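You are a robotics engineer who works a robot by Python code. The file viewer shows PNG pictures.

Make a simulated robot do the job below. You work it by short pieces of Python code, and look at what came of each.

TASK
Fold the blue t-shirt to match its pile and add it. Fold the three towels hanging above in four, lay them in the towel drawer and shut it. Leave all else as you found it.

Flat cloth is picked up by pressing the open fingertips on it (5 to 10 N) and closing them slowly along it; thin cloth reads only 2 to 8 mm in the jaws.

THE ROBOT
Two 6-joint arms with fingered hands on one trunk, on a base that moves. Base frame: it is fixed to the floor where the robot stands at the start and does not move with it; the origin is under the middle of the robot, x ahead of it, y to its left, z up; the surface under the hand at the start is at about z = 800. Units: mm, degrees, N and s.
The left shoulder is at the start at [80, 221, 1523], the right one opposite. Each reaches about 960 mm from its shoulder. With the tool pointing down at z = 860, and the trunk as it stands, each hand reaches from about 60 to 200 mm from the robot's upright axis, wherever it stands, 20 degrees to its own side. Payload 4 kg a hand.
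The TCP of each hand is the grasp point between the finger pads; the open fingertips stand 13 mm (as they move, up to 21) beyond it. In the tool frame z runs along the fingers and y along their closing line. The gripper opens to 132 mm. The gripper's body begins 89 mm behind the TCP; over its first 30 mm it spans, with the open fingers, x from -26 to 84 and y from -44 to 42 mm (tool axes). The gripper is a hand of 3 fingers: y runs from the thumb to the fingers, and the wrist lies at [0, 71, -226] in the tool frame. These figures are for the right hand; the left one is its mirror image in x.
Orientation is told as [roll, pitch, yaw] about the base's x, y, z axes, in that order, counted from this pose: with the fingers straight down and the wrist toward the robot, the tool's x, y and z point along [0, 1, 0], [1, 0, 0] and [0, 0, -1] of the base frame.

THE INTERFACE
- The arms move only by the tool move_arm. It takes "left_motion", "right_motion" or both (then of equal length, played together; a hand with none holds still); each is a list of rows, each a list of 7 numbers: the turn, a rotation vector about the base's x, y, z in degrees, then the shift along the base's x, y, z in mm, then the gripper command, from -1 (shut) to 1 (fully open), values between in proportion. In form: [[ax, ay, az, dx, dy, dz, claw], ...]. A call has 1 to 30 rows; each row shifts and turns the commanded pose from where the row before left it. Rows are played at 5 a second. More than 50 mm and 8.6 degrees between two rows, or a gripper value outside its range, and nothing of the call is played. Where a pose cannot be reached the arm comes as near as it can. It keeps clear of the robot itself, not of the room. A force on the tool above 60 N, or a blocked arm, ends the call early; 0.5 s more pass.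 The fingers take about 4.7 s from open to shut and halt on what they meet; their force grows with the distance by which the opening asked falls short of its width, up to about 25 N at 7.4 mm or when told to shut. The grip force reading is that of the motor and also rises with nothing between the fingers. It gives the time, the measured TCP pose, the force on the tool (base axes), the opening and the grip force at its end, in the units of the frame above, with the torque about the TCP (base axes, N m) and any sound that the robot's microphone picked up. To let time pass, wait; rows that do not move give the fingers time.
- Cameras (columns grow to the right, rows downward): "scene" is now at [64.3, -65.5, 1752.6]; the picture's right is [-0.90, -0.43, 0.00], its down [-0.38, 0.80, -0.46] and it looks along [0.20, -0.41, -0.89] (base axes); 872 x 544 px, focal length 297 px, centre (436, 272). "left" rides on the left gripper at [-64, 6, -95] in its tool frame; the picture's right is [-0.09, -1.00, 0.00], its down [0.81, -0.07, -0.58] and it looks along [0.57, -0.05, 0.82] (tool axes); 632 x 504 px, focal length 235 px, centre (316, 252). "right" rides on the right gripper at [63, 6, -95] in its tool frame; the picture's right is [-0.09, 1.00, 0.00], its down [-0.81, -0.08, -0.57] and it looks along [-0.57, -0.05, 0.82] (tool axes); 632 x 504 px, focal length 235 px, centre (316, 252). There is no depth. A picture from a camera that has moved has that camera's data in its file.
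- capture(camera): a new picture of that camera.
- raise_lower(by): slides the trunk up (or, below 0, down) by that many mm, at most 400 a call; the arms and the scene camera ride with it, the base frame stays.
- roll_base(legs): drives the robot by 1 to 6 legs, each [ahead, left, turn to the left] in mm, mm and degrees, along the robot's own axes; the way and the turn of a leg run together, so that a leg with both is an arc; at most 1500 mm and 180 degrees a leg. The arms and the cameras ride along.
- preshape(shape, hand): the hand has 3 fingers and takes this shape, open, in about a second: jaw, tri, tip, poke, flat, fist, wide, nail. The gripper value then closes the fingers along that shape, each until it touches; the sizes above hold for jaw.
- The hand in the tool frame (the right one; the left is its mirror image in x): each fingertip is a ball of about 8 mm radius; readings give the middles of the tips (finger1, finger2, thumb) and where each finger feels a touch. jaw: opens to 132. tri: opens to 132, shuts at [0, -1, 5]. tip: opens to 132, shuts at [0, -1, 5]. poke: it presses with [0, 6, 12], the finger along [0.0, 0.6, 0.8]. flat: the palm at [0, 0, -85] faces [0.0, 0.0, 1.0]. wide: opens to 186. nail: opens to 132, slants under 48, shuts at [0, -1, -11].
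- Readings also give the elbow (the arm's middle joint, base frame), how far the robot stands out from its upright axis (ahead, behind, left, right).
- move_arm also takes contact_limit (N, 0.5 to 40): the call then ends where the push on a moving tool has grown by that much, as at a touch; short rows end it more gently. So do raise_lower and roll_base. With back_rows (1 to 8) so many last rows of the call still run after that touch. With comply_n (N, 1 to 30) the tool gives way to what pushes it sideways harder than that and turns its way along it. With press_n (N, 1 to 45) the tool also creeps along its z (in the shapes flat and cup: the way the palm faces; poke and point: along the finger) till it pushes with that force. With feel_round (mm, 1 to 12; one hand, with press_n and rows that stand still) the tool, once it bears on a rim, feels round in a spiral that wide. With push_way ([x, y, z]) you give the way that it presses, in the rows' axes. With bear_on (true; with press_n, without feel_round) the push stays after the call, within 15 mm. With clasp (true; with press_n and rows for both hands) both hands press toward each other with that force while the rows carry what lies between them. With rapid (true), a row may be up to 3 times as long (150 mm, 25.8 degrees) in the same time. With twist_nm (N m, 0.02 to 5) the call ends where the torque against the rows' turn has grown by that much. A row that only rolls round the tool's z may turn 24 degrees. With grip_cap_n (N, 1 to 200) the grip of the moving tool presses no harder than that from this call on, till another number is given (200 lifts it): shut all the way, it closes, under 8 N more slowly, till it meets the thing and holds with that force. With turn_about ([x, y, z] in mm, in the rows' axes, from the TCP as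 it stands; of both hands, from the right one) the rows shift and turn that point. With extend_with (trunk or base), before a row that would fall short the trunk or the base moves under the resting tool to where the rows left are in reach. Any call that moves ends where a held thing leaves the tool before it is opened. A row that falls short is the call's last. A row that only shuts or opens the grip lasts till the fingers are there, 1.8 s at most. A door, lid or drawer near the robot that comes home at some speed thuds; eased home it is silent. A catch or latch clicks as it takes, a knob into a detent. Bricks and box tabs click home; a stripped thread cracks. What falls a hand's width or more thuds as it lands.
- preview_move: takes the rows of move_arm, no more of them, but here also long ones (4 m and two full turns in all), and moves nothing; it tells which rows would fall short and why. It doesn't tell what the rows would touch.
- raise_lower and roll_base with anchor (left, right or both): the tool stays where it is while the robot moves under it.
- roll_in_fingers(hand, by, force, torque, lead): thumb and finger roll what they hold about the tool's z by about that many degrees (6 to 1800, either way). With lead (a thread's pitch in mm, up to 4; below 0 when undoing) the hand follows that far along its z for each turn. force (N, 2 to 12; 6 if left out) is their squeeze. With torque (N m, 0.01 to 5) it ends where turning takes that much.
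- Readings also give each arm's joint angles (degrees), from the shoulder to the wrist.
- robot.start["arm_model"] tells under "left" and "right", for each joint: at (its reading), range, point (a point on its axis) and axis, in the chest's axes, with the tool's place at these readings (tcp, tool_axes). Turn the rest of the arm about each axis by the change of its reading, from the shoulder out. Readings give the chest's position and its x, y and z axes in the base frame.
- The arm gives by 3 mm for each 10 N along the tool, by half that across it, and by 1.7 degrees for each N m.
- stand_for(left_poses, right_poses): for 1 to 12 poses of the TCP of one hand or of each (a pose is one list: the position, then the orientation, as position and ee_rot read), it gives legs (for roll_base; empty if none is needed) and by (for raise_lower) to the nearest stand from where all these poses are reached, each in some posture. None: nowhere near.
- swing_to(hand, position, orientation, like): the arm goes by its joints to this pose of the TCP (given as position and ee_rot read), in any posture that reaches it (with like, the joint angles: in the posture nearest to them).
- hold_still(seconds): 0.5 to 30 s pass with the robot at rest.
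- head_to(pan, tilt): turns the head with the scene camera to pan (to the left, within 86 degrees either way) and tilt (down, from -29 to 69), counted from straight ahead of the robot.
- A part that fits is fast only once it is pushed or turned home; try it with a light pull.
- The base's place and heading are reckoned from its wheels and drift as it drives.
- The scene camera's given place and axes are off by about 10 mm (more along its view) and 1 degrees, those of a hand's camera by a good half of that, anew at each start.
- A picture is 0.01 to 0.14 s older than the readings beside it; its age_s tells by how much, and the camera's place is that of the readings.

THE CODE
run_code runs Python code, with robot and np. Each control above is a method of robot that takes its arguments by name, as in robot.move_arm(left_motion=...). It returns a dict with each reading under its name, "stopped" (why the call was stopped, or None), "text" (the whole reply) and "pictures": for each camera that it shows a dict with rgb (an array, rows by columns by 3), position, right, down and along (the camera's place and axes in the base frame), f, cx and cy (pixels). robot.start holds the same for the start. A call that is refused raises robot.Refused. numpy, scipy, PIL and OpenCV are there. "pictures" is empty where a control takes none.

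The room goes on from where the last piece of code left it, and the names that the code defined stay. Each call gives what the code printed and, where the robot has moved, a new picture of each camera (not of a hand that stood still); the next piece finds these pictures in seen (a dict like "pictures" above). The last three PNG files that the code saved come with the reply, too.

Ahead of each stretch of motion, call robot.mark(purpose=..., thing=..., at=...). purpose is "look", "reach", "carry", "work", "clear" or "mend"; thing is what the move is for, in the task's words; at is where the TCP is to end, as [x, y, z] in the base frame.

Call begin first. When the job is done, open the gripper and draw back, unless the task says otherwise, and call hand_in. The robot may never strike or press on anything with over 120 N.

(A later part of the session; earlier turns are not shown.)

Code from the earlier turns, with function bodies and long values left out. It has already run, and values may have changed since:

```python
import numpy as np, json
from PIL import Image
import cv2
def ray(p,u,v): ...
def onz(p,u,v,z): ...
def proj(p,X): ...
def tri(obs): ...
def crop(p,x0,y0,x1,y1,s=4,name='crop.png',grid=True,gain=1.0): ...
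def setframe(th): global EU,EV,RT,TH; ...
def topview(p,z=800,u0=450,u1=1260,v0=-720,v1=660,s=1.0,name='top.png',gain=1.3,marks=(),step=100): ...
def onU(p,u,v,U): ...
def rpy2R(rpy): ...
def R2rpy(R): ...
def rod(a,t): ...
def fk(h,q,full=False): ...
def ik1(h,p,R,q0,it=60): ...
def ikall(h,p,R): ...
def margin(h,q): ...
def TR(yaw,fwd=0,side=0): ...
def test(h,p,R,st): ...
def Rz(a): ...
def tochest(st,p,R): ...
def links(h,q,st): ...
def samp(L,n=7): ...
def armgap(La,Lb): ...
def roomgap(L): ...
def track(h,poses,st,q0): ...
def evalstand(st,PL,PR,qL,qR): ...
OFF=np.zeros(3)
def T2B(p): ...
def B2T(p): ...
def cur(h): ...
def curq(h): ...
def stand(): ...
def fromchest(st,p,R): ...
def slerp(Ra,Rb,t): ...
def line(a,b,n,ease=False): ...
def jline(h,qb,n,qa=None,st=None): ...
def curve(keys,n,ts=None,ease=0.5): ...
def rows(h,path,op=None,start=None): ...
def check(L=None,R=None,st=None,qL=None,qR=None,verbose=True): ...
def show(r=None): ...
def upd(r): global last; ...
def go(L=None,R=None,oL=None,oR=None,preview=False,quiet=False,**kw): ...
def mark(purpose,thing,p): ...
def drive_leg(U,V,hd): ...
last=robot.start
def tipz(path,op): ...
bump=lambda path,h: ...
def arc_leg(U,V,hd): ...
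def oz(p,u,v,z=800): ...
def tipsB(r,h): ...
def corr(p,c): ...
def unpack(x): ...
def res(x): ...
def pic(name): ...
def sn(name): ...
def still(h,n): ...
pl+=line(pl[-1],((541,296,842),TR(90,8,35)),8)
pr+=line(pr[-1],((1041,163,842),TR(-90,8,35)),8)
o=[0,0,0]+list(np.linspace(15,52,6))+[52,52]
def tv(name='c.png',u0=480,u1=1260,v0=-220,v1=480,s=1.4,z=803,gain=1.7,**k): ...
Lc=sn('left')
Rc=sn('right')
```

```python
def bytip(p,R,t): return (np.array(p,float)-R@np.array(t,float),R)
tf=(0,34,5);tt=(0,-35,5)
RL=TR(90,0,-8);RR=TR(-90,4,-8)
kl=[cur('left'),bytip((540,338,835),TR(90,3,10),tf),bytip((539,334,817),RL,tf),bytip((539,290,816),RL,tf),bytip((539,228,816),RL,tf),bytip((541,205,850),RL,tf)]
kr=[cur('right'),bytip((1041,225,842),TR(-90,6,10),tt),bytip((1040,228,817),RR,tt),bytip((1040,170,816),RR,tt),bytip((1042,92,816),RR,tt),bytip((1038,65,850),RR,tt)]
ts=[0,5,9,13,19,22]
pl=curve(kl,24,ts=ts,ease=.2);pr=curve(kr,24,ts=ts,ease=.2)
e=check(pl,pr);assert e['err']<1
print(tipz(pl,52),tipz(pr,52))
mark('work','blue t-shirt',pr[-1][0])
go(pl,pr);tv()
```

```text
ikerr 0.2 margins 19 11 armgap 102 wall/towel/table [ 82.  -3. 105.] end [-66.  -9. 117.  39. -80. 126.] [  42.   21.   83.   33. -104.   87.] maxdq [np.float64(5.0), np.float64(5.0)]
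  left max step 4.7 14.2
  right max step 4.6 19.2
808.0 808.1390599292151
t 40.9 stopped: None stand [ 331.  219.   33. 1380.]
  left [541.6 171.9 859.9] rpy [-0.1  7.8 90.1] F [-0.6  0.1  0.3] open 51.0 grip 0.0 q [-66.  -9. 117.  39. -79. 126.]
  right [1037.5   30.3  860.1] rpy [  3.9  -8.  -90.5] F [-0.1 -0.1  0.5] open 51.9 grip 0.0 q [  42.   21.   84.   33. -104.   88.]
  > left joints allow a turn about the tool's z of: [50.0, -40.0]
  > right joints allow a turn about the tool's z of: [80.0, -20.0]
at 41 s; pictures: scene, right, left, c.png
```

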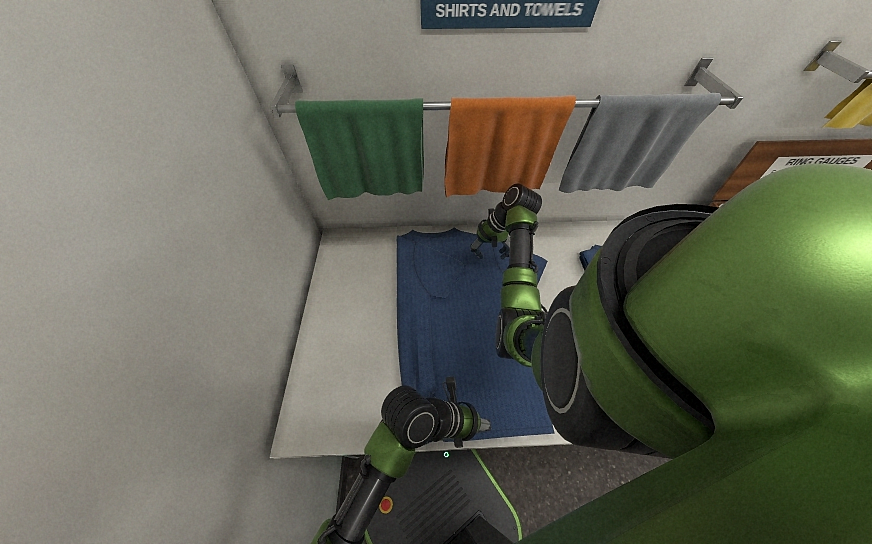

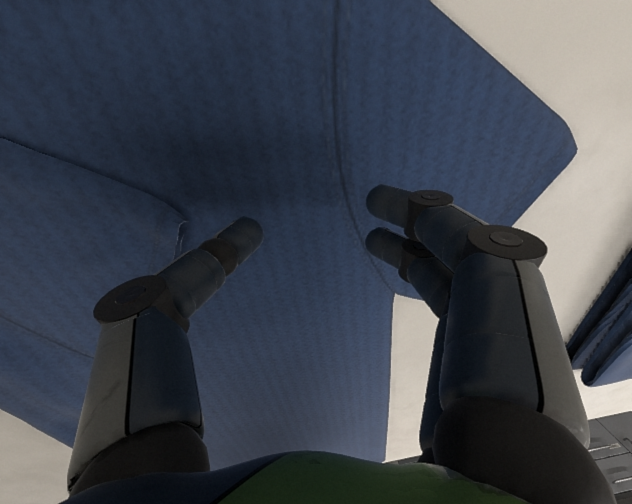

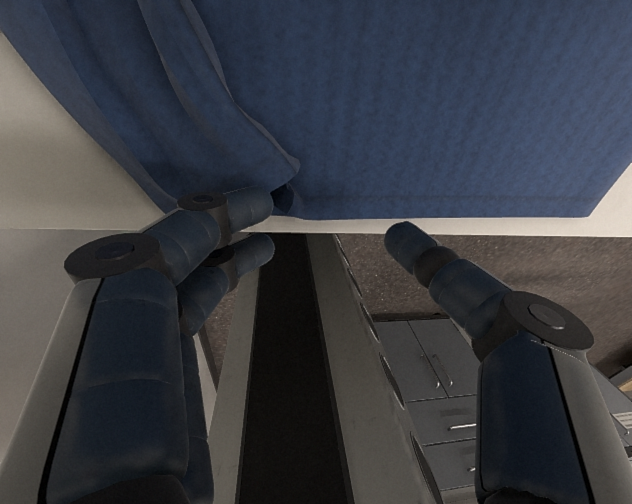

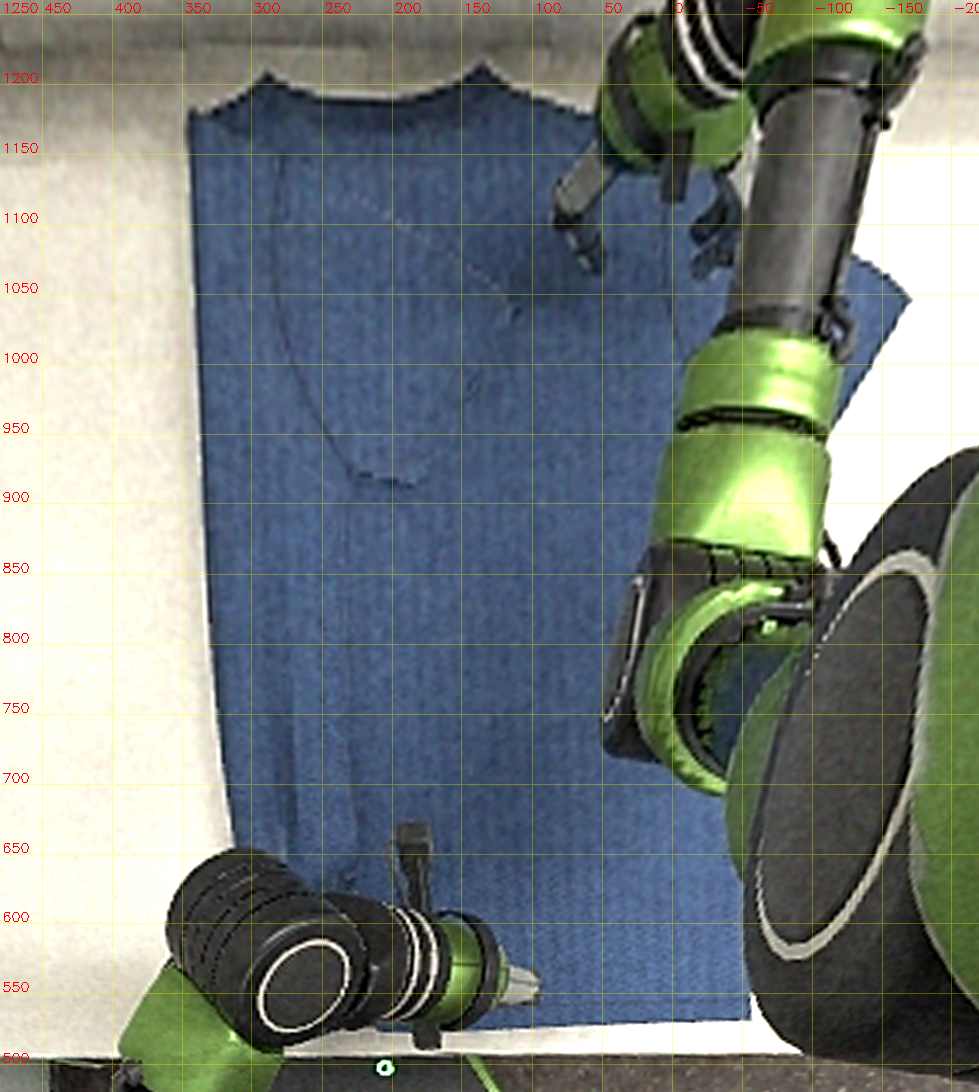

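```python
Lc=sn('left');crop(Lc,60,0,380,270,4,'a.png',gain=2.4)
_=topview(Lc,z=808,u0=490,u1=720,v0=100,v1=400,s=3.5,name='b.png',gain=2.2,step=25)
print(last['text'])
```

```text
time_s: 40.9
left_position: [567.7, -23.7, 859.9]
left_ee_rot: [-0.1, 7.8, 70.1]
left_contact_force: [-0.5, 0.3, 0.3]
left_moment: [-0.03, -0.07, 0.04]
left_opening: 51.0
left_grip_force: 0.0
left_shape: jaw
left_fingertips: [[-11.6, 34.5, 5.0], [12.7, 33.8, 5.3], [0.1, -35.1, 4.0]]
left_joint angles: [-66.4, -9.0, 0.0, 117.2, 38.7, -79.4, 126.4]
left_elbow: [400.0, 344.0, 1004.0]
right_position: [985.3, -326.4, 860.1]
right_ee_rot: [3.9, -8.0, -110.5]
right_contact_force: [-0.1, -0.1, 0.5]
right_moment: [0.02, -0.02, 0.0]
right_opening: 51.9
right_grip_force: 0.0
right_shape: jaw
right_fingertips: [[13.3, 34.2, 4.4], [-11.9, 34.4, 5.1], [0.8, -34.7, 4.2]]
right_joint angles: [42.2, 21.2, 0.0, 83.5, 33.3, -104.1, 87.8]
right_elbow: [659.0, -189.0, 1044.0]
left joints allow a turn about the tool's z of: [50.0, -40.0]
right joints allow a turn about the tool's z of: [80.0, -20.0]
trunk travel left (down, up): [-633.0, 207.0]
robot x, y, heading: [380.7, 91.7, 12.5]
stands out: [570.0, 290.0, 320.0, 630.0]
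chest position: [386.1, 92.0, 1380.2]
chest axes: [[0.9754, 0.2205, -0.0015], [-0.2205, 0.9754, 0.0013], [0.0018, -0.0009, 1.0]]
head pan, tilt: [-35.1, 55.1]
at 41 s; pictures: a.png, b.png
```

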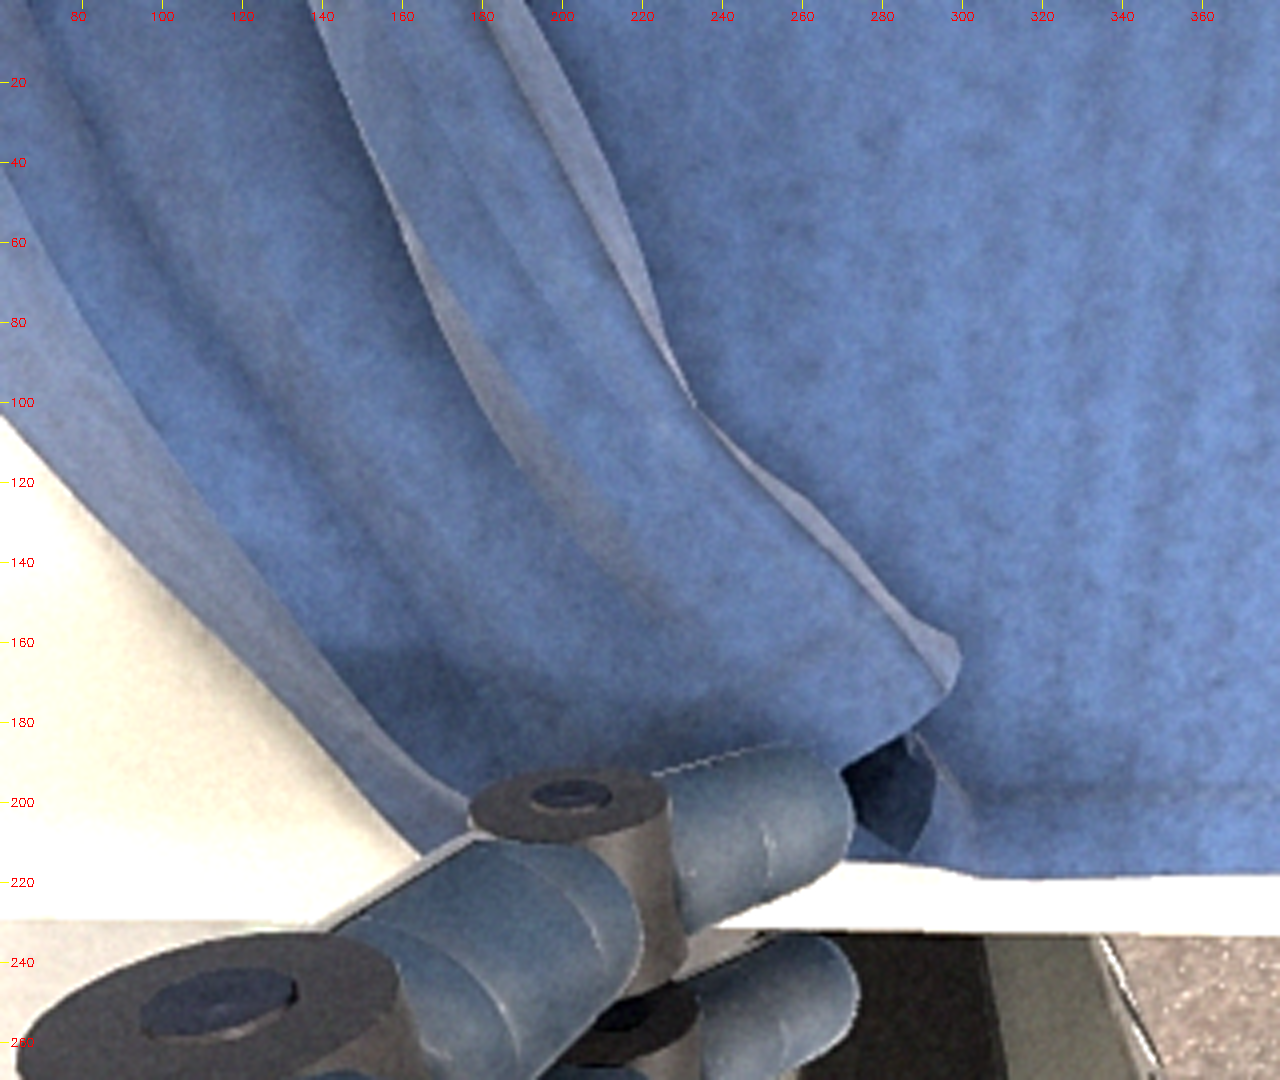

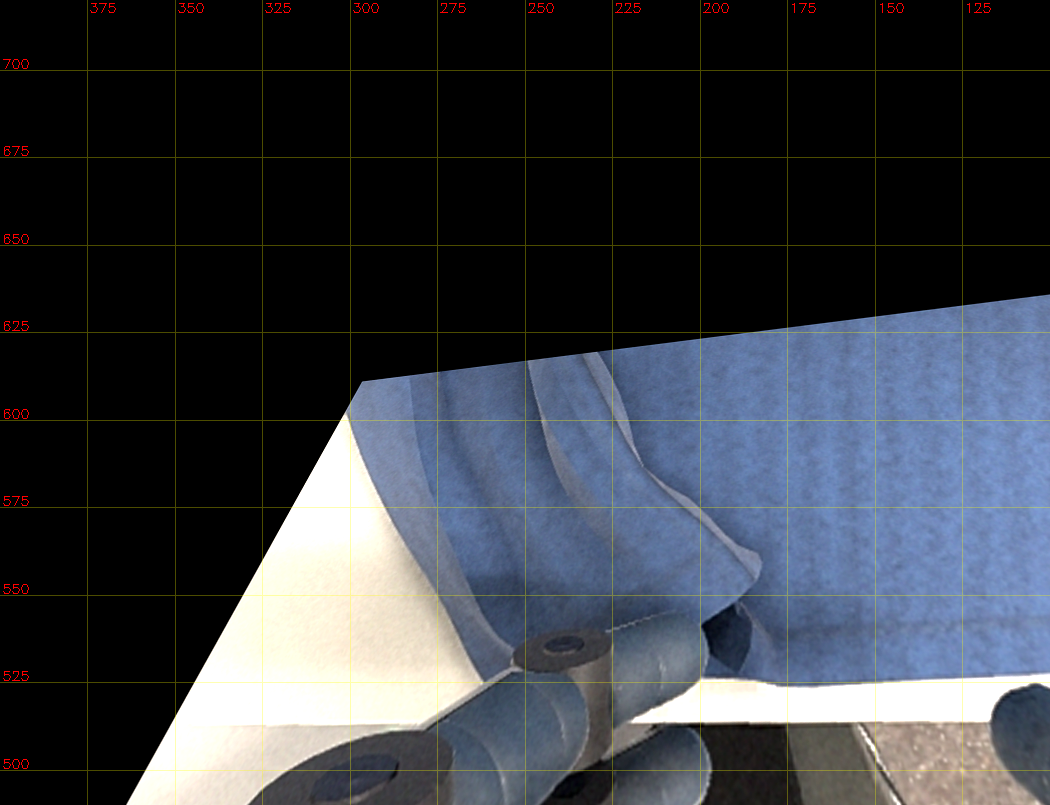

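```python
RL=TR(90)
pl=curve([cur('left'),((548,232,858),RL),((549,249,838),RL),((549,250,823),RL)],9)
mark('mend','blue t-shirt',(545,330,818))
e=check(pl);go(pl,oL=list(np.linspace(44,8,6))+[8]*3)
go(still('left',4),press_n=4,push_way=[0,0,-1])
Lc=pic('left');crop(Lc,120,60,480,330,3,'a.png',gain=2.4)
p0=cur('left')[0]
pl=line(cur('left'),((543,330,p0[2]),RL),12,ease=True)
go(pl,press_n=4,push_way=[0,0,-1]);tv()
```

```text
ikerr 0.2 margins 27 11 armgap 107 wall/towel/table [ 92.  -2. 106.] end [-58. -12. 115.  36. -85. 118.] [  42.   21.   82.   33. -104.   88.] maxdq [np.float64(2.0), np.float64(0.0)]
  left max step 1.8 14.0
t 43.5 stopped: None stand [ 331.  219.   33. 1380.]
  left [548.4 250.2 822.7] rpy [-0.1 -0.1 90.1] F [ 0.2 -0.2  1. ] open 6.9 grip 3.9 q [-58. -12. 116.  36. -85. 118.]
  right [1037.5   30.1  859.9] rpy [  3.8  -8.  -90.5] F [ 0.2 -0.2  0.6] open 51.9 grip 0.0 q [  42.   21.   83.   33. -104.   88.]
  > left joints allow a turn about the tool's z of: [40.0, -40.0]
t 44.6 stopped: None stand [ 331.  219.   33. 1380.]
  left [548.8 250.  821.4] rpy [-0.1 -0.1 90.1] F [ 0.3 -0.3  2. ] open 5.4 grip 0.9 q [-58. -12. 116.  36. -85. 118.]
  right [1037.5   30.1  859.9] rpy [  3.8  -8.  -90.5] F [ 0.2 -0.2  0.6] open 51.9 grip 0.1 q [  42.   21.   83.   33. -104.   88.]
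  > left_mean force: [-0.07, -0.26, 1.41]
  > right_mean force: [0.02, -0.13, 0.51]
  > left joints allow a turn about the tool's z of: [40.0, -40.0]
t 47.6 stopped: None stand [ 331.  218.   33. 1380.]
  left [542.9 329.8 816.4] rpy [-0.2  0.  90.1] F [ 0.1 -1.5  4.2] open 5.4 grip 0.5 q [-43. -17. 119.  39. -92. 105.]
  right [1037.4   29.9  859.8] rpy [  3.8  -8.  -90.5] F [0.2 0.2 0.3] open 51.9 grip 0.0 q [  42.   21.   83.   33. -104.   88.]
  > left joints allow a turn about the tool's z of: [30.0, -60.0]
at 48 s; pictures: scene, left, a.png, c.png
```

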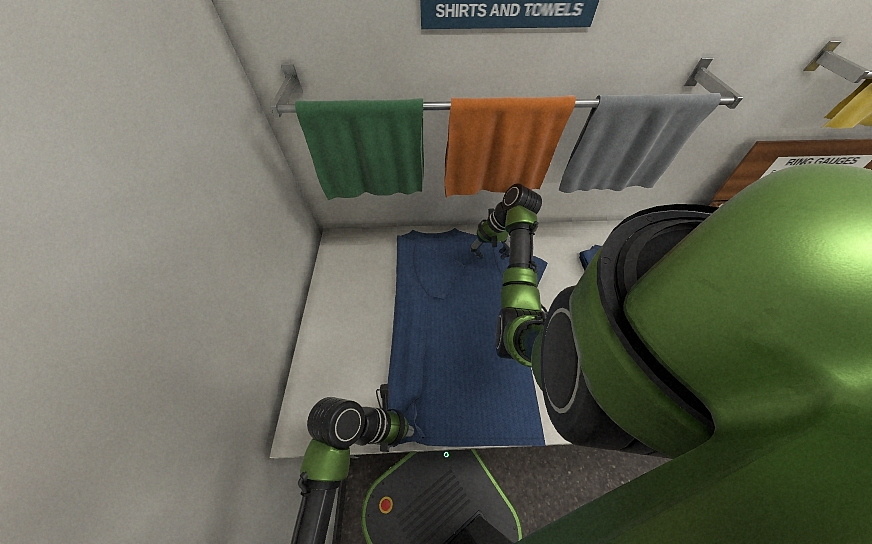

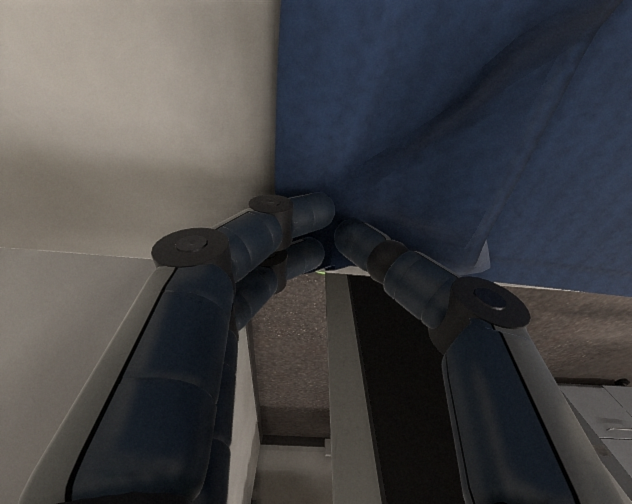

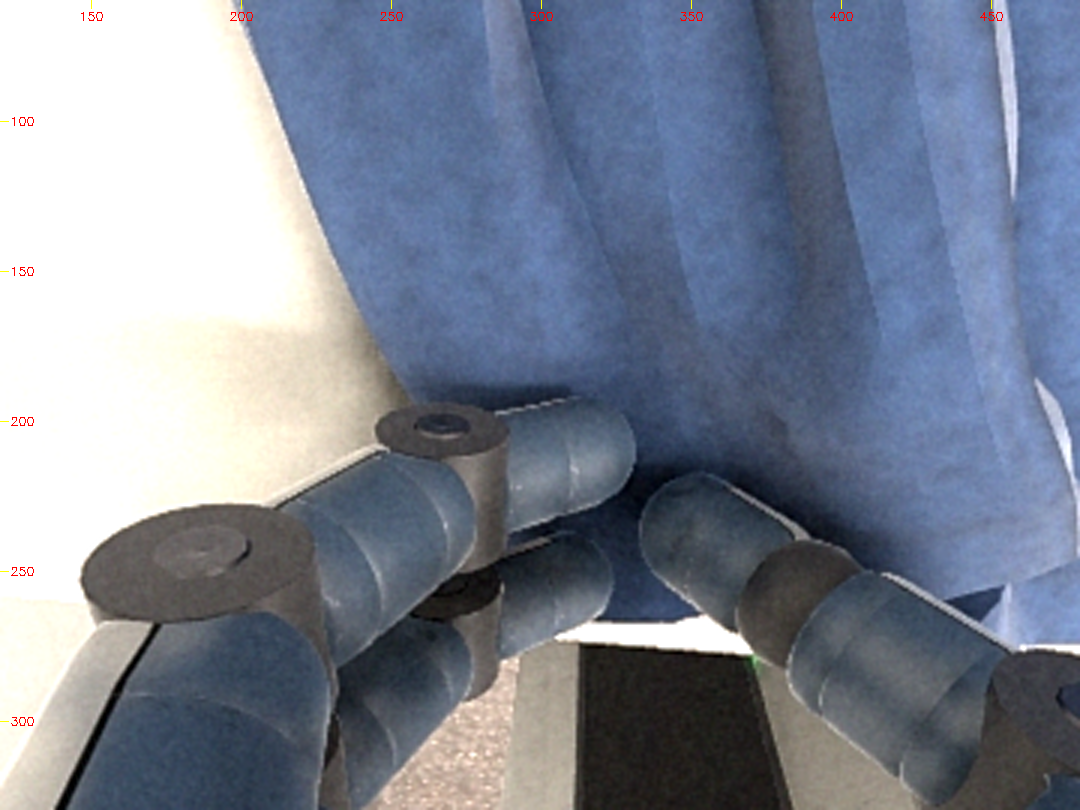

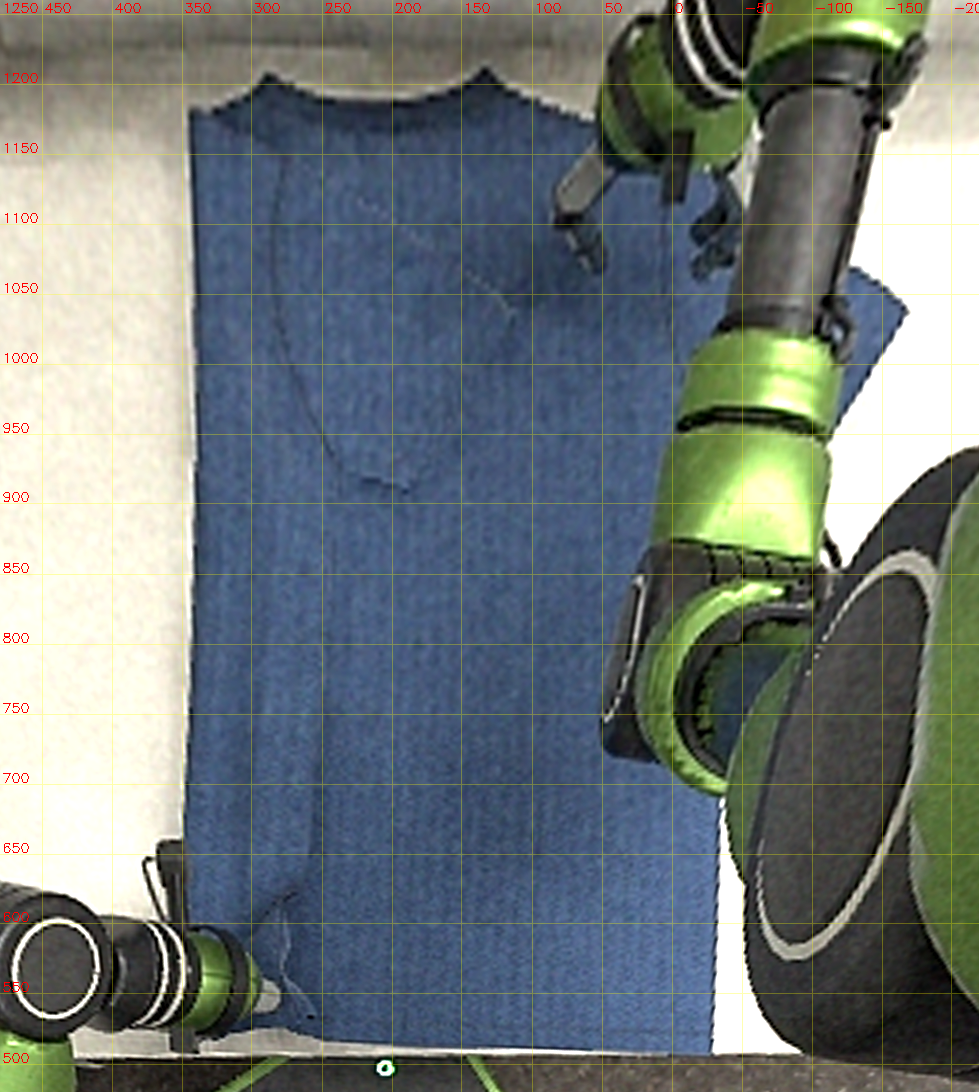

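```python
st=stand()
tl=fromchest(st,np.array([420,0,895-st[3]]),TR(88));tr=fromchest(st,np.array([330,-290,895-st[3]]),TR(-90))
print(tl[0],tr[0])
p0=cur('left')[0]
pl=curve([cur('left'),(p0+[0,-4,1],TR(90)),(p0+[3,-2,35],TR(92)),tl],16,ts=[0,2,5,16],ease=.2)
pr=curve([cur('right'),((930,40,895),TR(-82,3,-4)),tr],16)
e=check(pl,pr);assert e['err']<1 and e['gap']>30
mark('reach','blue t-shirt',(1025,-130,820))
go(pl,pr,oL=[8]*5+list(np.linspace(12,38,11)),oR=np.linspace(51,38,16))
S4=pic('scene');topview(S4,z=803,u0=480,u1=1260,v0=-220,v1=480,s=1.4,name='a.png',gain=1.7,step=50)
upd(robot.roll_base(legs=[arc_leg(328,163,-33)]));show()
upd(robot.head_to(pan=20,tilt=58))
tv(v0=-620,v1=400,s=1.3)
```

```text
[684.3 445.6 895. ] [765.4 153.  895. ]
ikerr 79.0 margins 18 0 armgap 176 wall/towel/table [ 64.   8. 100.] end [-24.   2. 113.  37. -97. 122.] [  30.  -11.  127.   46. -115.   86.] maxdq [np.float64(3.0), np.float64(4.0)]
  left max step 2.9 23.7
  right max step 3.1 23.6
Traceback (most recent call last):
  File "code26", line 8, in <module>
    e=check(pl,pr);assert e['err']<1 and e['gap']>30
                          ^^^^^^^^^^^^^^^^^^^^^^^^^^
AssertionError
at 48 s; pictures: none, as the robot has not moved
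```

```python
st=stand();print(np.round(st),cur('left')[0],cur('right')[0])
tl=fromchest(st,np.array([420,0,895-st[3]]),TR(88));tr=fromchest(st,np.array([340,-250,890-st[3]]),TR(-100,14))
p0=cur('left')[0]
pl=curve([cur('left'),(p0+[0,-4,1],TR(90)),(p0+[3,-2,35],TR(92)),tl],16,ts=[0,2,5,16],ease=.2)
pr=curve([cur('right'),((930,70,890),TR(-82,8,-3)),tr],16)
e=check(pl,pr);assert e['err']<1 and e['gap']>30
mark('reach','blue t-shirt',(1025,-130,820))
go(pl,pr,oL=[8]*5+list(np.linspace(12,38,11)),oR=np.linspace(51,38,16))
S4=pic('scene');topview(S4,z=803,u0=480,u1=1260,v0=-220,v1=480,s=1.4,name='a.png',gain=1.7,step=50)
upd(robot.roll_base(legs=[arc_leg(328,163,-33)]));show()
upd(robot.head_to(pan=20,tilt=58))
tv(v0=-620,v1=400,s=1.3)
```

```text
[ 331.  218.   33. 1380.] [542.9 329.8 816.4] [1037.4   29.9  859.8]
ikerr 0.1 margins 18 0 armgap 163 wall/towel/table [ 64.  10. 100.] end [-24.   2. 113.  37. -97. 122.] [  27.  -23.  134.   47. -106.   83.] maxdq [np.float64(3.0), np.float64(5.0)]
  left max step 2.9 23.7
  right max step 2.2 25.6
t 51.5 stopped: None stand [ 330.  219.   33. 1380.]
  left [684.  447.  894.5] rpy [  0.3   0.  120.5] F [-0.4 -0.   0.1] open 36.6 grip 0.0 q [-24.   2. 114.  37. -97. 122.]
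  right [751.9 192.9 891.2] rpy [ 13.9   2.4 -66.7] F [ 1.5 -0.5  1.2] open 38.1 grip 0.0 q [  27.  -24.  134.   47. -106.   83.]
  > left joints allow a turn about the tool's z of: [30.0, -50.0]
  > right joints allow a turn about the tool's z of: [0.0, -10.0]
t 54.7 stopped: None stand [ 331.  164.  -31. 1380.]
  left [690.3 -55.7 894. ] rpy [ 0.2 -0.1 56.2] F [0.2 0.2 1. ] open 36.6 grip 0.1 q [-24.   2. 114.  37. -97. 122.]
  right [ 491.  -226.6  890.8] rpy [  13.9    2.5 -130.9] F [ 0.9 -1.2  1.8] open 38.1 grip 0.1 q [  27.  -24.  134.   47. -106.   83.]
at 56 s; pictures: scene, right, left, a.png, c.png
```

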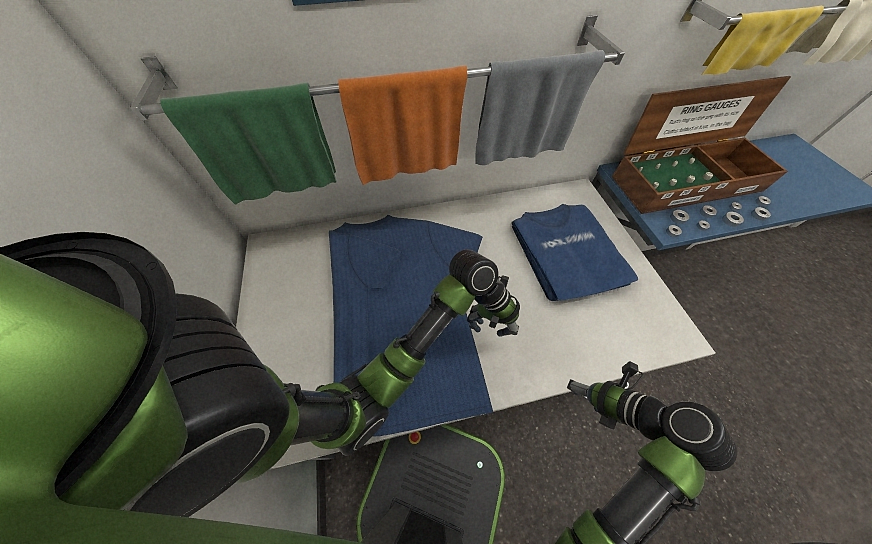

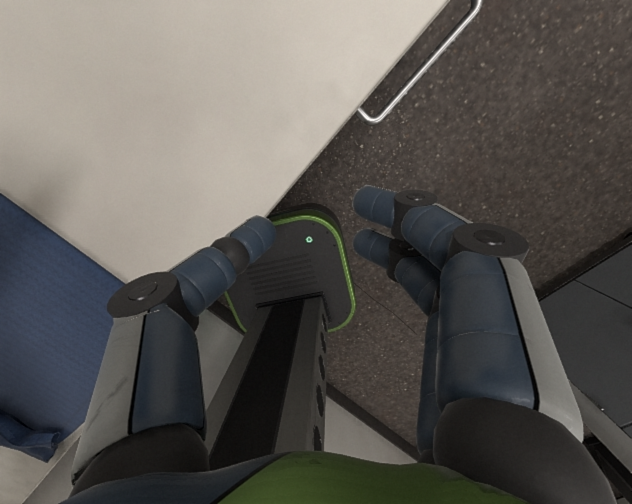

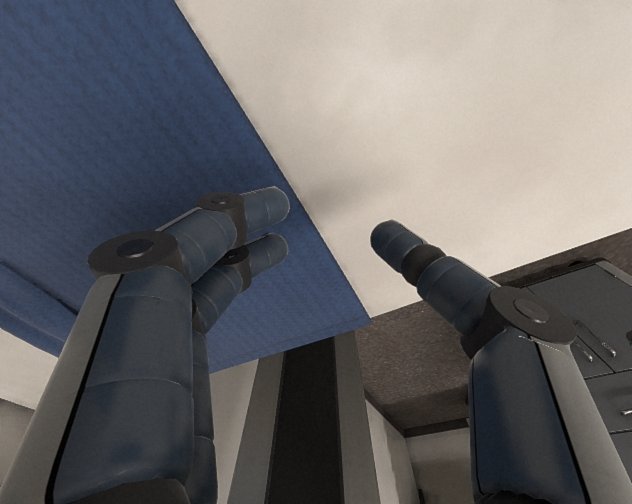

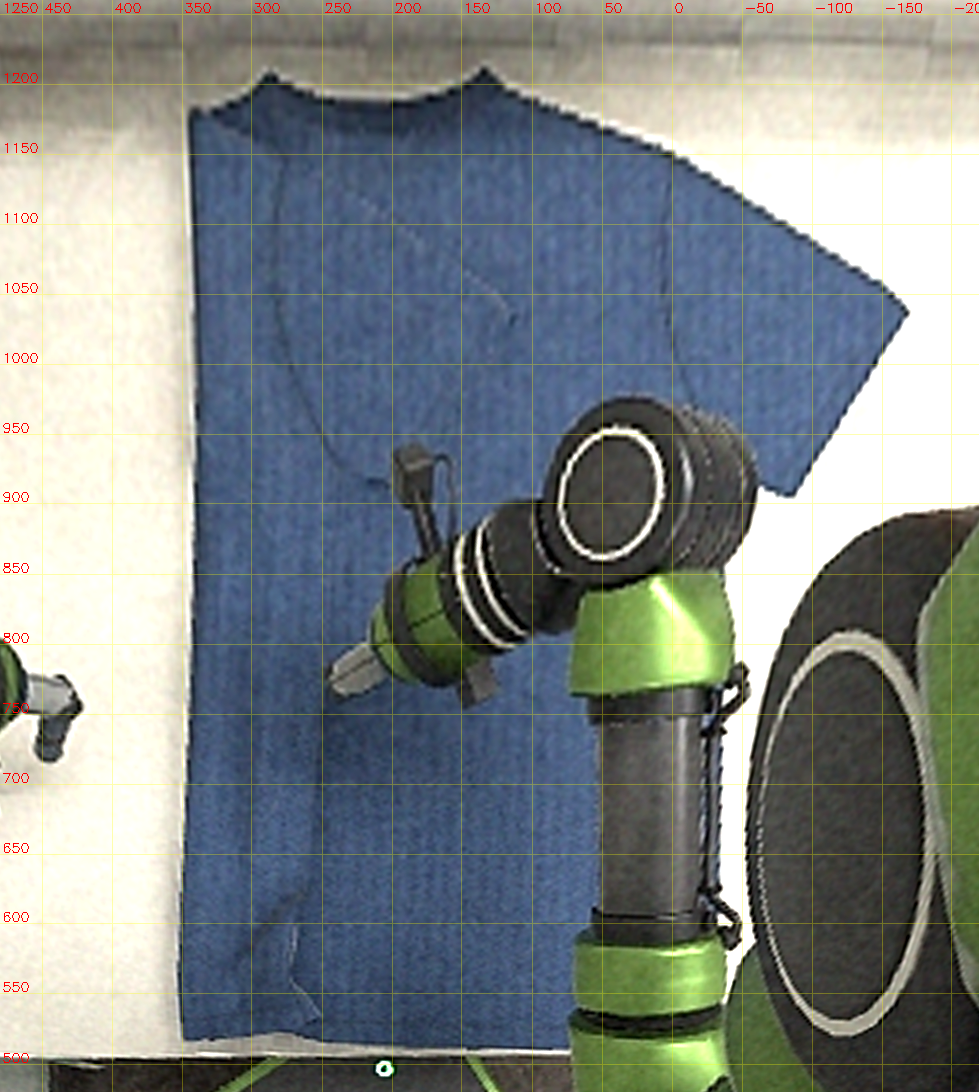

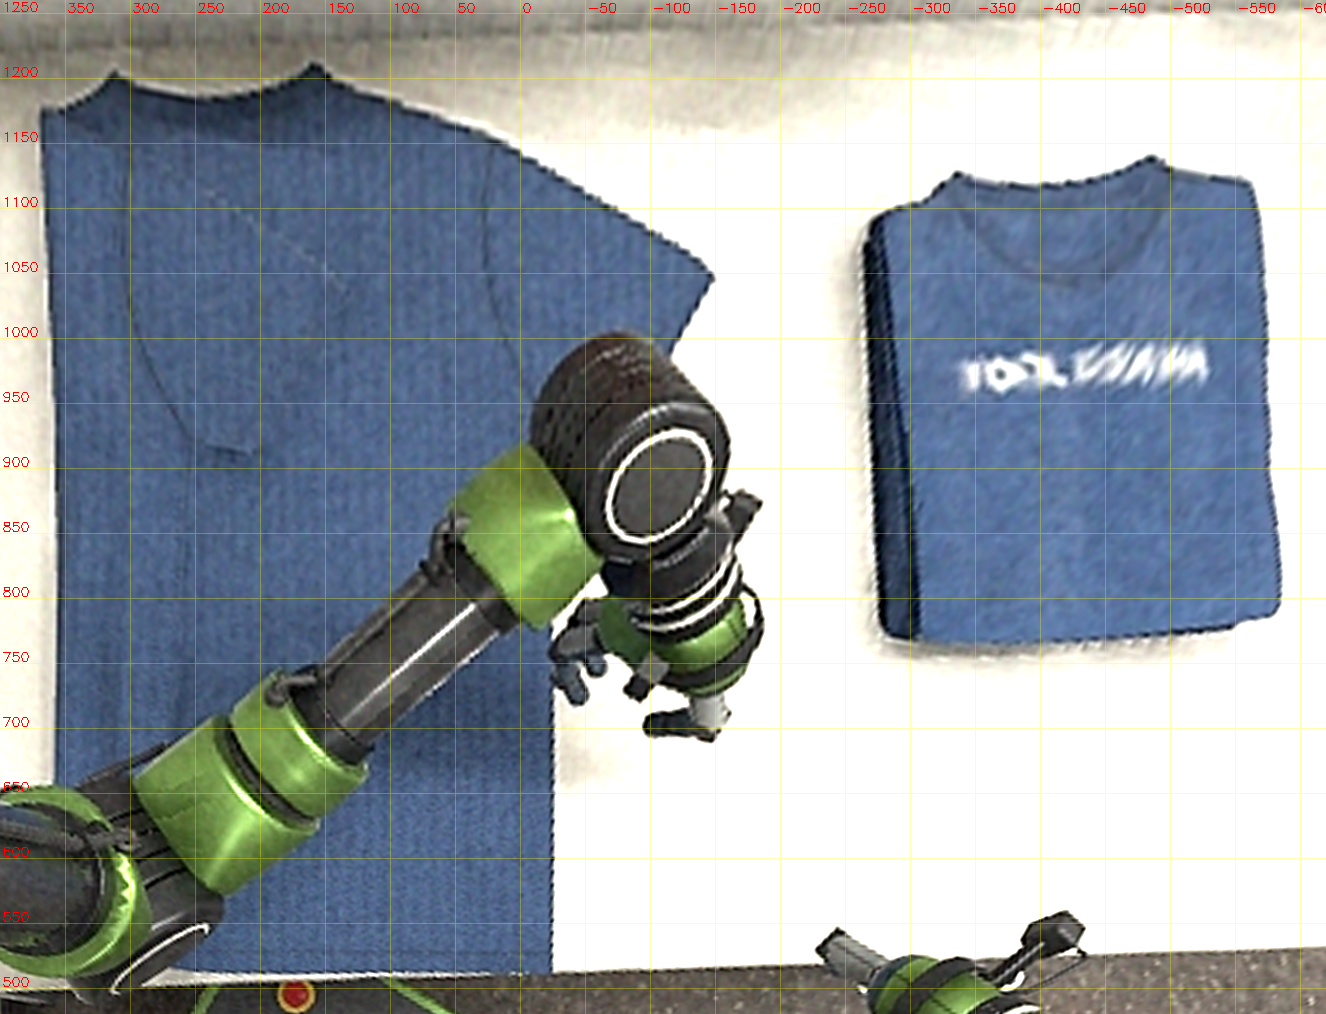

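```python
def topview(p,z=800,u0=450,u1=1260,v0=-720,v1=660,s=1.0,name='top.png',gain=1.3,marks=(),step=100):
    W=int((v1-v0)*s);H=int((u1-u0)*s)
    vv,uu=np.meshgrid(v1-(np.arange(W)+.5)/s,u1-(np.arange(H)+.5)/s)
    X=uu[...,None]*EU+vv[...,None]*EV+np.array([0,0,z])+OFF-np.array(p['position'])
    zz=X@np.array(p['along']); zz=np.where(zz>1,zz,1e-6)
    mx=p['cx']+p['f']*(X@np.array(p['right']))/zz; my=p['cy']+p['f']*(X@np.array(p['down']))/zz
    im=cv2.remap(p['rgb'],(mx-.5).astype(np.float32),(my-.5).astype(np.float32),cv2.INTER_CUBIC)
    raw=im.copy()
    im=np.clip(im.astype(float)*gain,0,255).astype(np.uint8); ov=im.copy()
    for u in range(int(np.ceil(u0/step))*step,int(u1),step):
        y=int((u1-u)*s); cv2.line(ov,(0,y),(W,y),(255,255,0),1); cv2.putText(im,str(u),(2,y-2),0,0.45,(255,0,0),1); cv2.putText(ov,str(u),(2,y-2),0,0.45,(255,0,0),1)
    for v in range(int(np.ceil(v0/step))*step,int(v1),step):
        x=int((v1-v)*s); cv2.line(ov,(x,0),(x,H),(255,255,0),1); cv2.putText(im,str(v),(x+2,12),0,0.45,(255,0,0),1); cv2.putText(ov,str(v),(x+2,12),0,0.45,(255,0,0),1)
    im=cv2.addWeighted(im,0.7,ov,0.3,0)
    for m in marks: cv2.circle(im,(int((v1-m[1])*s),int((u1-m[0])*s)),4,(255,0,0),1)
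    if name: Image.fromarray(im).save(name)
    return raw
def register(pairs):
    global OFF
    B=np.array([T2B(np.r_[a[:2],0])[:2] for a,b in pairs]);T=np.array([b[:2] for a,b in pairs],float)
    b0=B-B.mean(0);t0=T-T.mean(0)
    th=np.arctan2((t0[:,0]*b0[:,1]-t0[:,1]*b0[:,0]).sum(),(t0*b0).sum());setframe(th)
    OFF=np.r_[B.mean(0)-RT[:2,:2]@T.mean(0),0]
    print('frame',round(np.degrees(th),2),OFF,'res',np.array([B2T(np.r_[b,0])[:2]-t for b,t in zip(B,T)]).round().tolist())
S5=sn('scene');L5=sn('left');R5=sn('right')
print(oz(S5,715,353),oz(S5,589,178),oz(S5,247,235),oz(L5,370,318,802))
register([((1205,311),(1208,288)),((1211,158),(1210,134)),((1047,-150),(1037,-168)),((512,-24),(506,-28)),(oz(S5,715,353),(510.8,-666.4))])
print('BR',oz(S5,589,178),'BL',oz(S5,247,235),'hemR by hand',oz(L5,370,318,802),oz(L5,176,0,802),'stand',np.round(stand()))
print('table edge by right',oz(R5,449,0),oz(R5,272,222))
crop(S5,490,190,660,320,7,'a.png',gain=1.5)
print('pile bottom',[oz(S5,*q,803).round() for q in [(512,222),(549,300)]])
for z in (830,840,850,860): print(z,[oz(S5,*q,z).round() for q in [(515,220),(584,204.5),(638,279.5),(557,301),(525,211.5),(563,203.5)]])
```

```text
[ 536.3 -662.3  800. ] [1258.  -651.4  800. ] [1214.5  649.3  800. ] [515.8 -26.6 802. ]
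frame -18.35 [  1.6 -12.5   0. ] res [[0.0, -1.0], [-0.0, 0.0], [-0.0, -1.0], [-0.0, 1.0], [1.0, 0.0]]
BR [1233.3 -676.   800. ] BL [1227.3  625.3  800. ] hemR by hand [509.4 -30.1 802. ] [805.5 -39.  802. ] stand [ 331.  166.  -33. 1380.]
table edge by right [ 507.3 -377.4  800. ] [ 499.6 -187.1  800. ]
pile bottom [array([1079., -292.,  803.]), array([ 760., -290.,  803.])]
830 [array([1063., -291.,  830.]), array([1079., -559.,  830.]), array([ 755., -568.,  830.]), array([ 741., -298.,  830.]), array([1093., -340.,  830.]), array([1100., -488.,  830.])]
840 [array([1055., -285.,  840.]), array([1070., -551.,  840.]), array([ 751., -559.,  840.]), array([ 738., -292.,  840.]), array([1085., -334.,  840.]), array([1091., -480.,  840.])]
850 [array([1047., -280.,  850.]), array([1062., -542.,  850.]), array([ 747., -550.,  850.]), array([ 734., -286.,  850.]), array([1076., -328.,  850.]), array([1083., -472.,  850.])]
860 [array([1039., -275.,  860.]), array([1054., -533.,  860.]), array([ 742., -541.,  860.]), array([ 730., -281.,  860.]), array([1068., -321.,  860.]), array([1074., -464.,  860.])]
at 56 s; pictures: a.png
```

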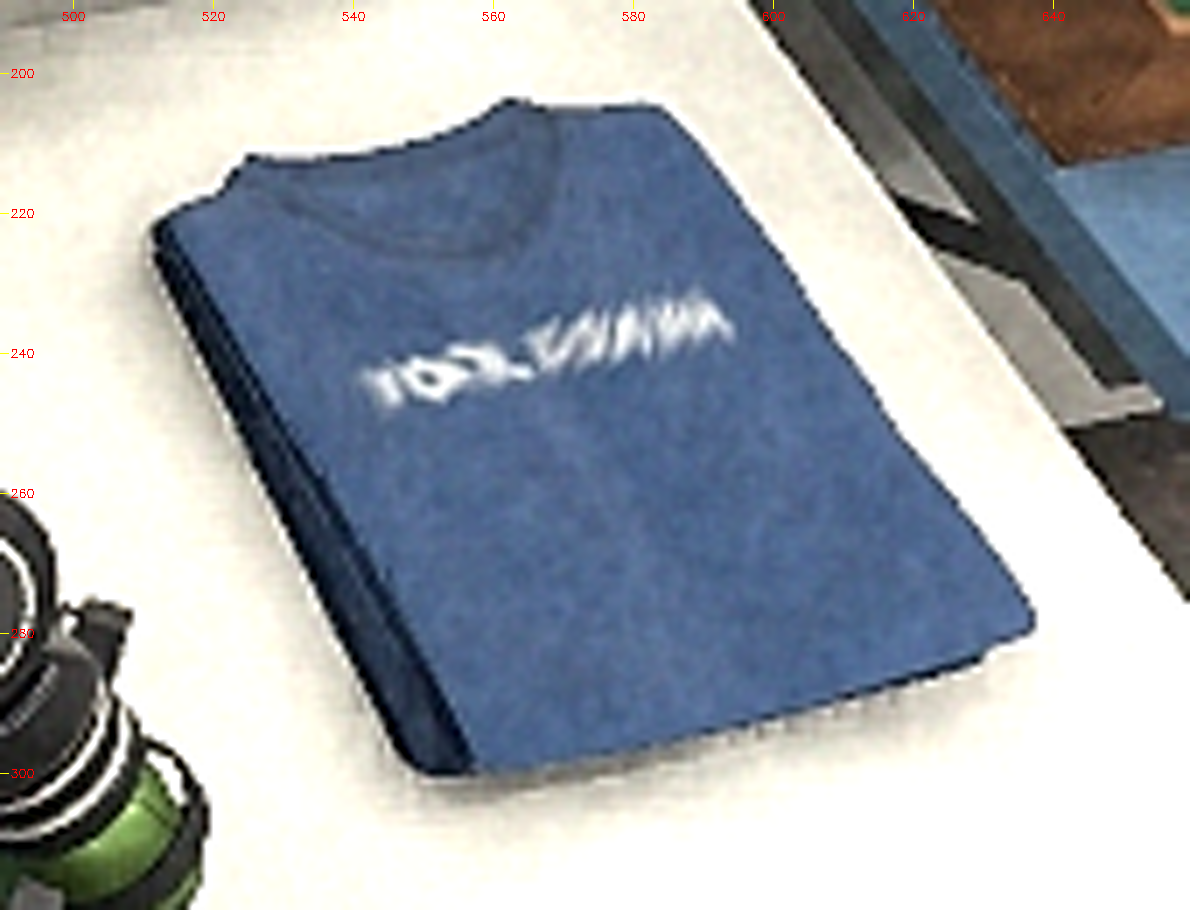

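```python
gL=np.array([1029,-127,820.]);gR=np.array([533,3,819.])
pl=curve([cur('left'),(gL+[-35,8,42],TR(88,4)),(gL,TR(90,2))],16)
pr=curve([cur('right'),(gR+[-4,-18,40],TR(-93,1)),(gR,TR(-90))],16)
e=check(pl,pr);assert e['err']<1 and e['gap']>30
go(pl,pr,oL=38,oR=38)
go(still('left',5),still('right',5),press_n=7,push_way=[0,0,-1])
```

```text
ikerr 0.1 margins 18 9 armgap 169 wall/towel/table [245.   5. 102.] end [ -3.  46.  34.  37. -58. 111.] [ -31.  -19.  120.   41. -100.   96.] maxdq [np.float64(9.0), np.float64(6.0)]
  left max step 3.1 29.1
  right max step 3.9 21.7
t 57.1 stopped: None stand [ 331.  166.  -33. 1380.]
  left [701.1 -66.4 894.1] rpy [ 0.3 -0.1 56.1] F [-0.  -0.3  0.9] open 36.6 grip 0.1 q [-22.   4. 112.  37. -97. 122.]
  right [ 479.8 -227.9  891.1] rpy [  13.9    2.5 -132.6] F [ 0.9 -1.2  0.7] open 38.1 grip 0.1 q [  27.  -24.  134.   47. -106.   83.]
  > right hand out of reach, approached as far as the arm can: row 1 (row 1: the arm would meet the robot's body; short by 12.0 mm and 2.0 degrees)
  > left joints allow a turn about the tool's z of: [30.0, -50.0]
  > right joints allow a turn about the tool's z of: [0.0, -10.0]
t 58.6 stopped: None stand [ 331.  166.  -33. 1380.]
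  left [700.6 -66.3 883.8] rpy [ 0.  -0.2 56.1] F [-0.3  1.   1.5] open 36.6 grip 0.1 q [-22.   3. 111.  37. -96. 121.]
  right [ 479.4 -227.   883.5] rpy [  13.9    2.5 -132.6] F [ 0.2 -1.2  1.6] open 38.1 grip 0.2 q [  27.  -24.  134.   46. -105.   82.]
  > left_mean force: [-0.07, 0.2, 0.69]
  > right_mean force: [0.06, -1.3, 1.01]
  > left joints allow a turn about the tool's z of: [30.0, -50.0]
  > right joints allow a turn about the tool's z of: [0.0, -10.0]
at 59 s; pictures: scene, right, left
```

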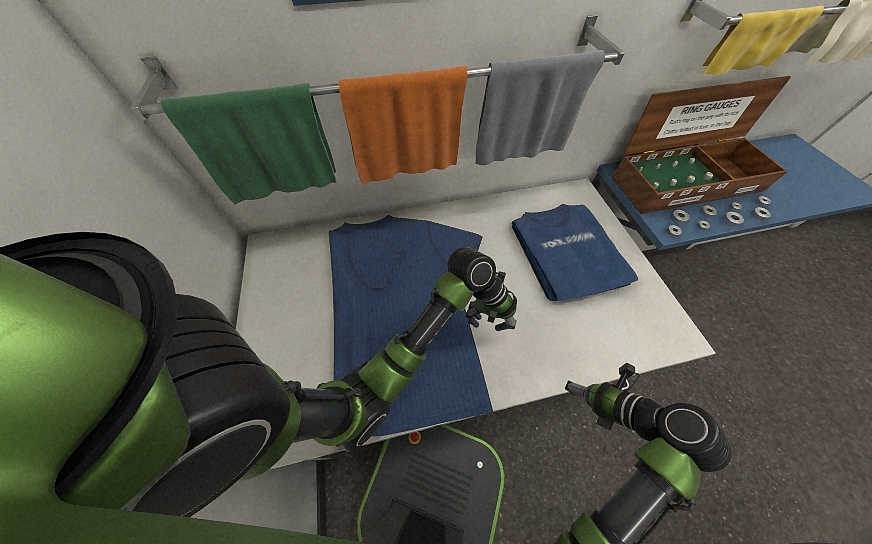

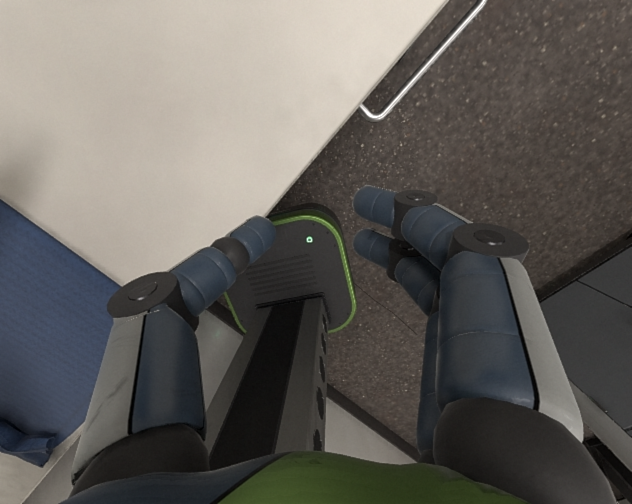

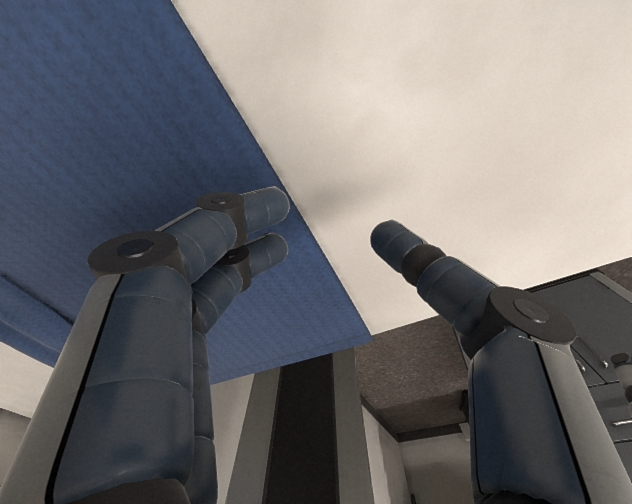

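```python
def pv(L=None,R=None,oL=None,oR=None):
    a={}
    if L: a['left_motion']=rows('left',L,oL)
    if R: a['right_motion']=rows('right',R,oR)
    t=robot.preview_move(**a)['text'];ok='every row is in reach' in t
    return ok,'\n'.join(l for l in t.split('\n') if 'fingertips' not in l)
def mv(L=None,R=None,oL=None,oR=None,tol=12,**kw):
    ok,t=pv(L,R,oL,oR)
    if not ok: raise RuntimeError(t)
    go(L,R,oL,oR,**kw)
    if last['stopped'] and 'contact_limit' not in kw: raise RuntimeError('stopped: '+str(last['stopped']))
    if not ('press_n' in kw or 'contact_limit' in kw or 'comply_n' in kw):
        for h,P in (('left',L),('right',R)):
            if P and np.linalg.norm(cur(h)[0]-P[-1][0])>tol: raise RuntimeError(h+' short')
pl=curve([cur('left'),(gL+[-35,8,42],TR(88,4)),(gL,TR(90,2))],16)
pr=curve([cur('right'),((535,-170,880),TR(-118,6)),(gR+[4,-22,36],TR(-93,1)),(gR,TR(-90))],16)
e=check(pl,pr);print(e['b'].round());assert e['err']<1 and e['gap']>30
mv(pl,pr,oL=38,oR=38)
mv(still('left',5),still('right',5),press_n=7,push_way=[0,0,-1])
```

```text
ikerr 0.1 margins 20 5 armgap 170 wall/towel/table [245.   5. 102.] end [ -3.  46.  34.  37. -58. 111.] [ -31.  -19.  120.   41. -100.   96.] maxdq [np.float64(9.0), np.float64(6.0)]
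  left max step 3.0 27.6
  right max step 3.8 25.6
[[  24.  -23.  132.   46. -106.   84.]
 [  21.  -21.  131.   46. -106.   86.]
 [  17.  -20.  130.   46. -107.   88.]
 [  13.  -18.  129.   46. -108.   90.]
 [  10.  -16.  128.   46. -109.   92.]
 [   7.  -16.  128.   46. -110.   93.]
 [   3.  -17.  128.   46. -110.   93.]
 [  -2.  -18.  129.   45. -110.   94.]
 [  -8.  -19.  129.   44. -108.   95.]
 [ -14.  -19.  129.   43. -107.   96.]
 [ -19.  -19.  128.   43. -106.   98.]
 [ -23.  -19.  127.   42. -105.   98.]
 [ -27.  -18.  126.   42. -105.   98.]
 [ -29.  -19.  124.   41. -103.   98.]
 [ -30.  -19.  122.   41. -101.   97.]
 [ -31.  -19.  120.   41. -100.   96.]]
t 63.0 stopped: None stand [ 332.  166.  -33. 1380.]
  left [1028.9 -127.2  820.7] rpy [-2.   0.3 89.7] F [0.  0.3 0.3] open 36.6 grip 0.2 q [ -3.  44.  38.  36. -59. 112.]
  right [533.    2.5 819. ] rpy [ -0.1   0.  -90.1] F [0.  0.2 0.6] open 38.1 grip 0.1 q [ -32.  -19.  121.   41. -100.   96.]
  > left joints allow a turn about the tool's z of: [10.0, -40.0]
  > right joints allow a turn about the tool's z of: [70.0, -20.0]
t 64.5 stopped: None stand [ 331.  166.  -33. 1380.]
  left [1029.1 -127.6  815.6] rpy [-2.1  0.2 89.7] F [-0.4  1.1  7.5] open 39.0 grip 0.1 q [ -3.  45.  34.  37. -58. 111.]
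  right [533.    2.2 815.5] rpy [  0.    0.  -90.1] F [-0.3 -1.3  7.2] open 38.1 grip 0.0 q [-32. -19. 120.  41. -99.  96.]
  > left_mean force: [-0.18, 0.87, 4.19]
  > right_mean force: [0.06, -0.86, 4.97]
  > left joints allow a turn about the tool's z of: [10.0, -40.0]
  > right joints allow a turn about the tool's z of: [70.0, -20.0]
at 64 s; pictures: scene, right, left
```

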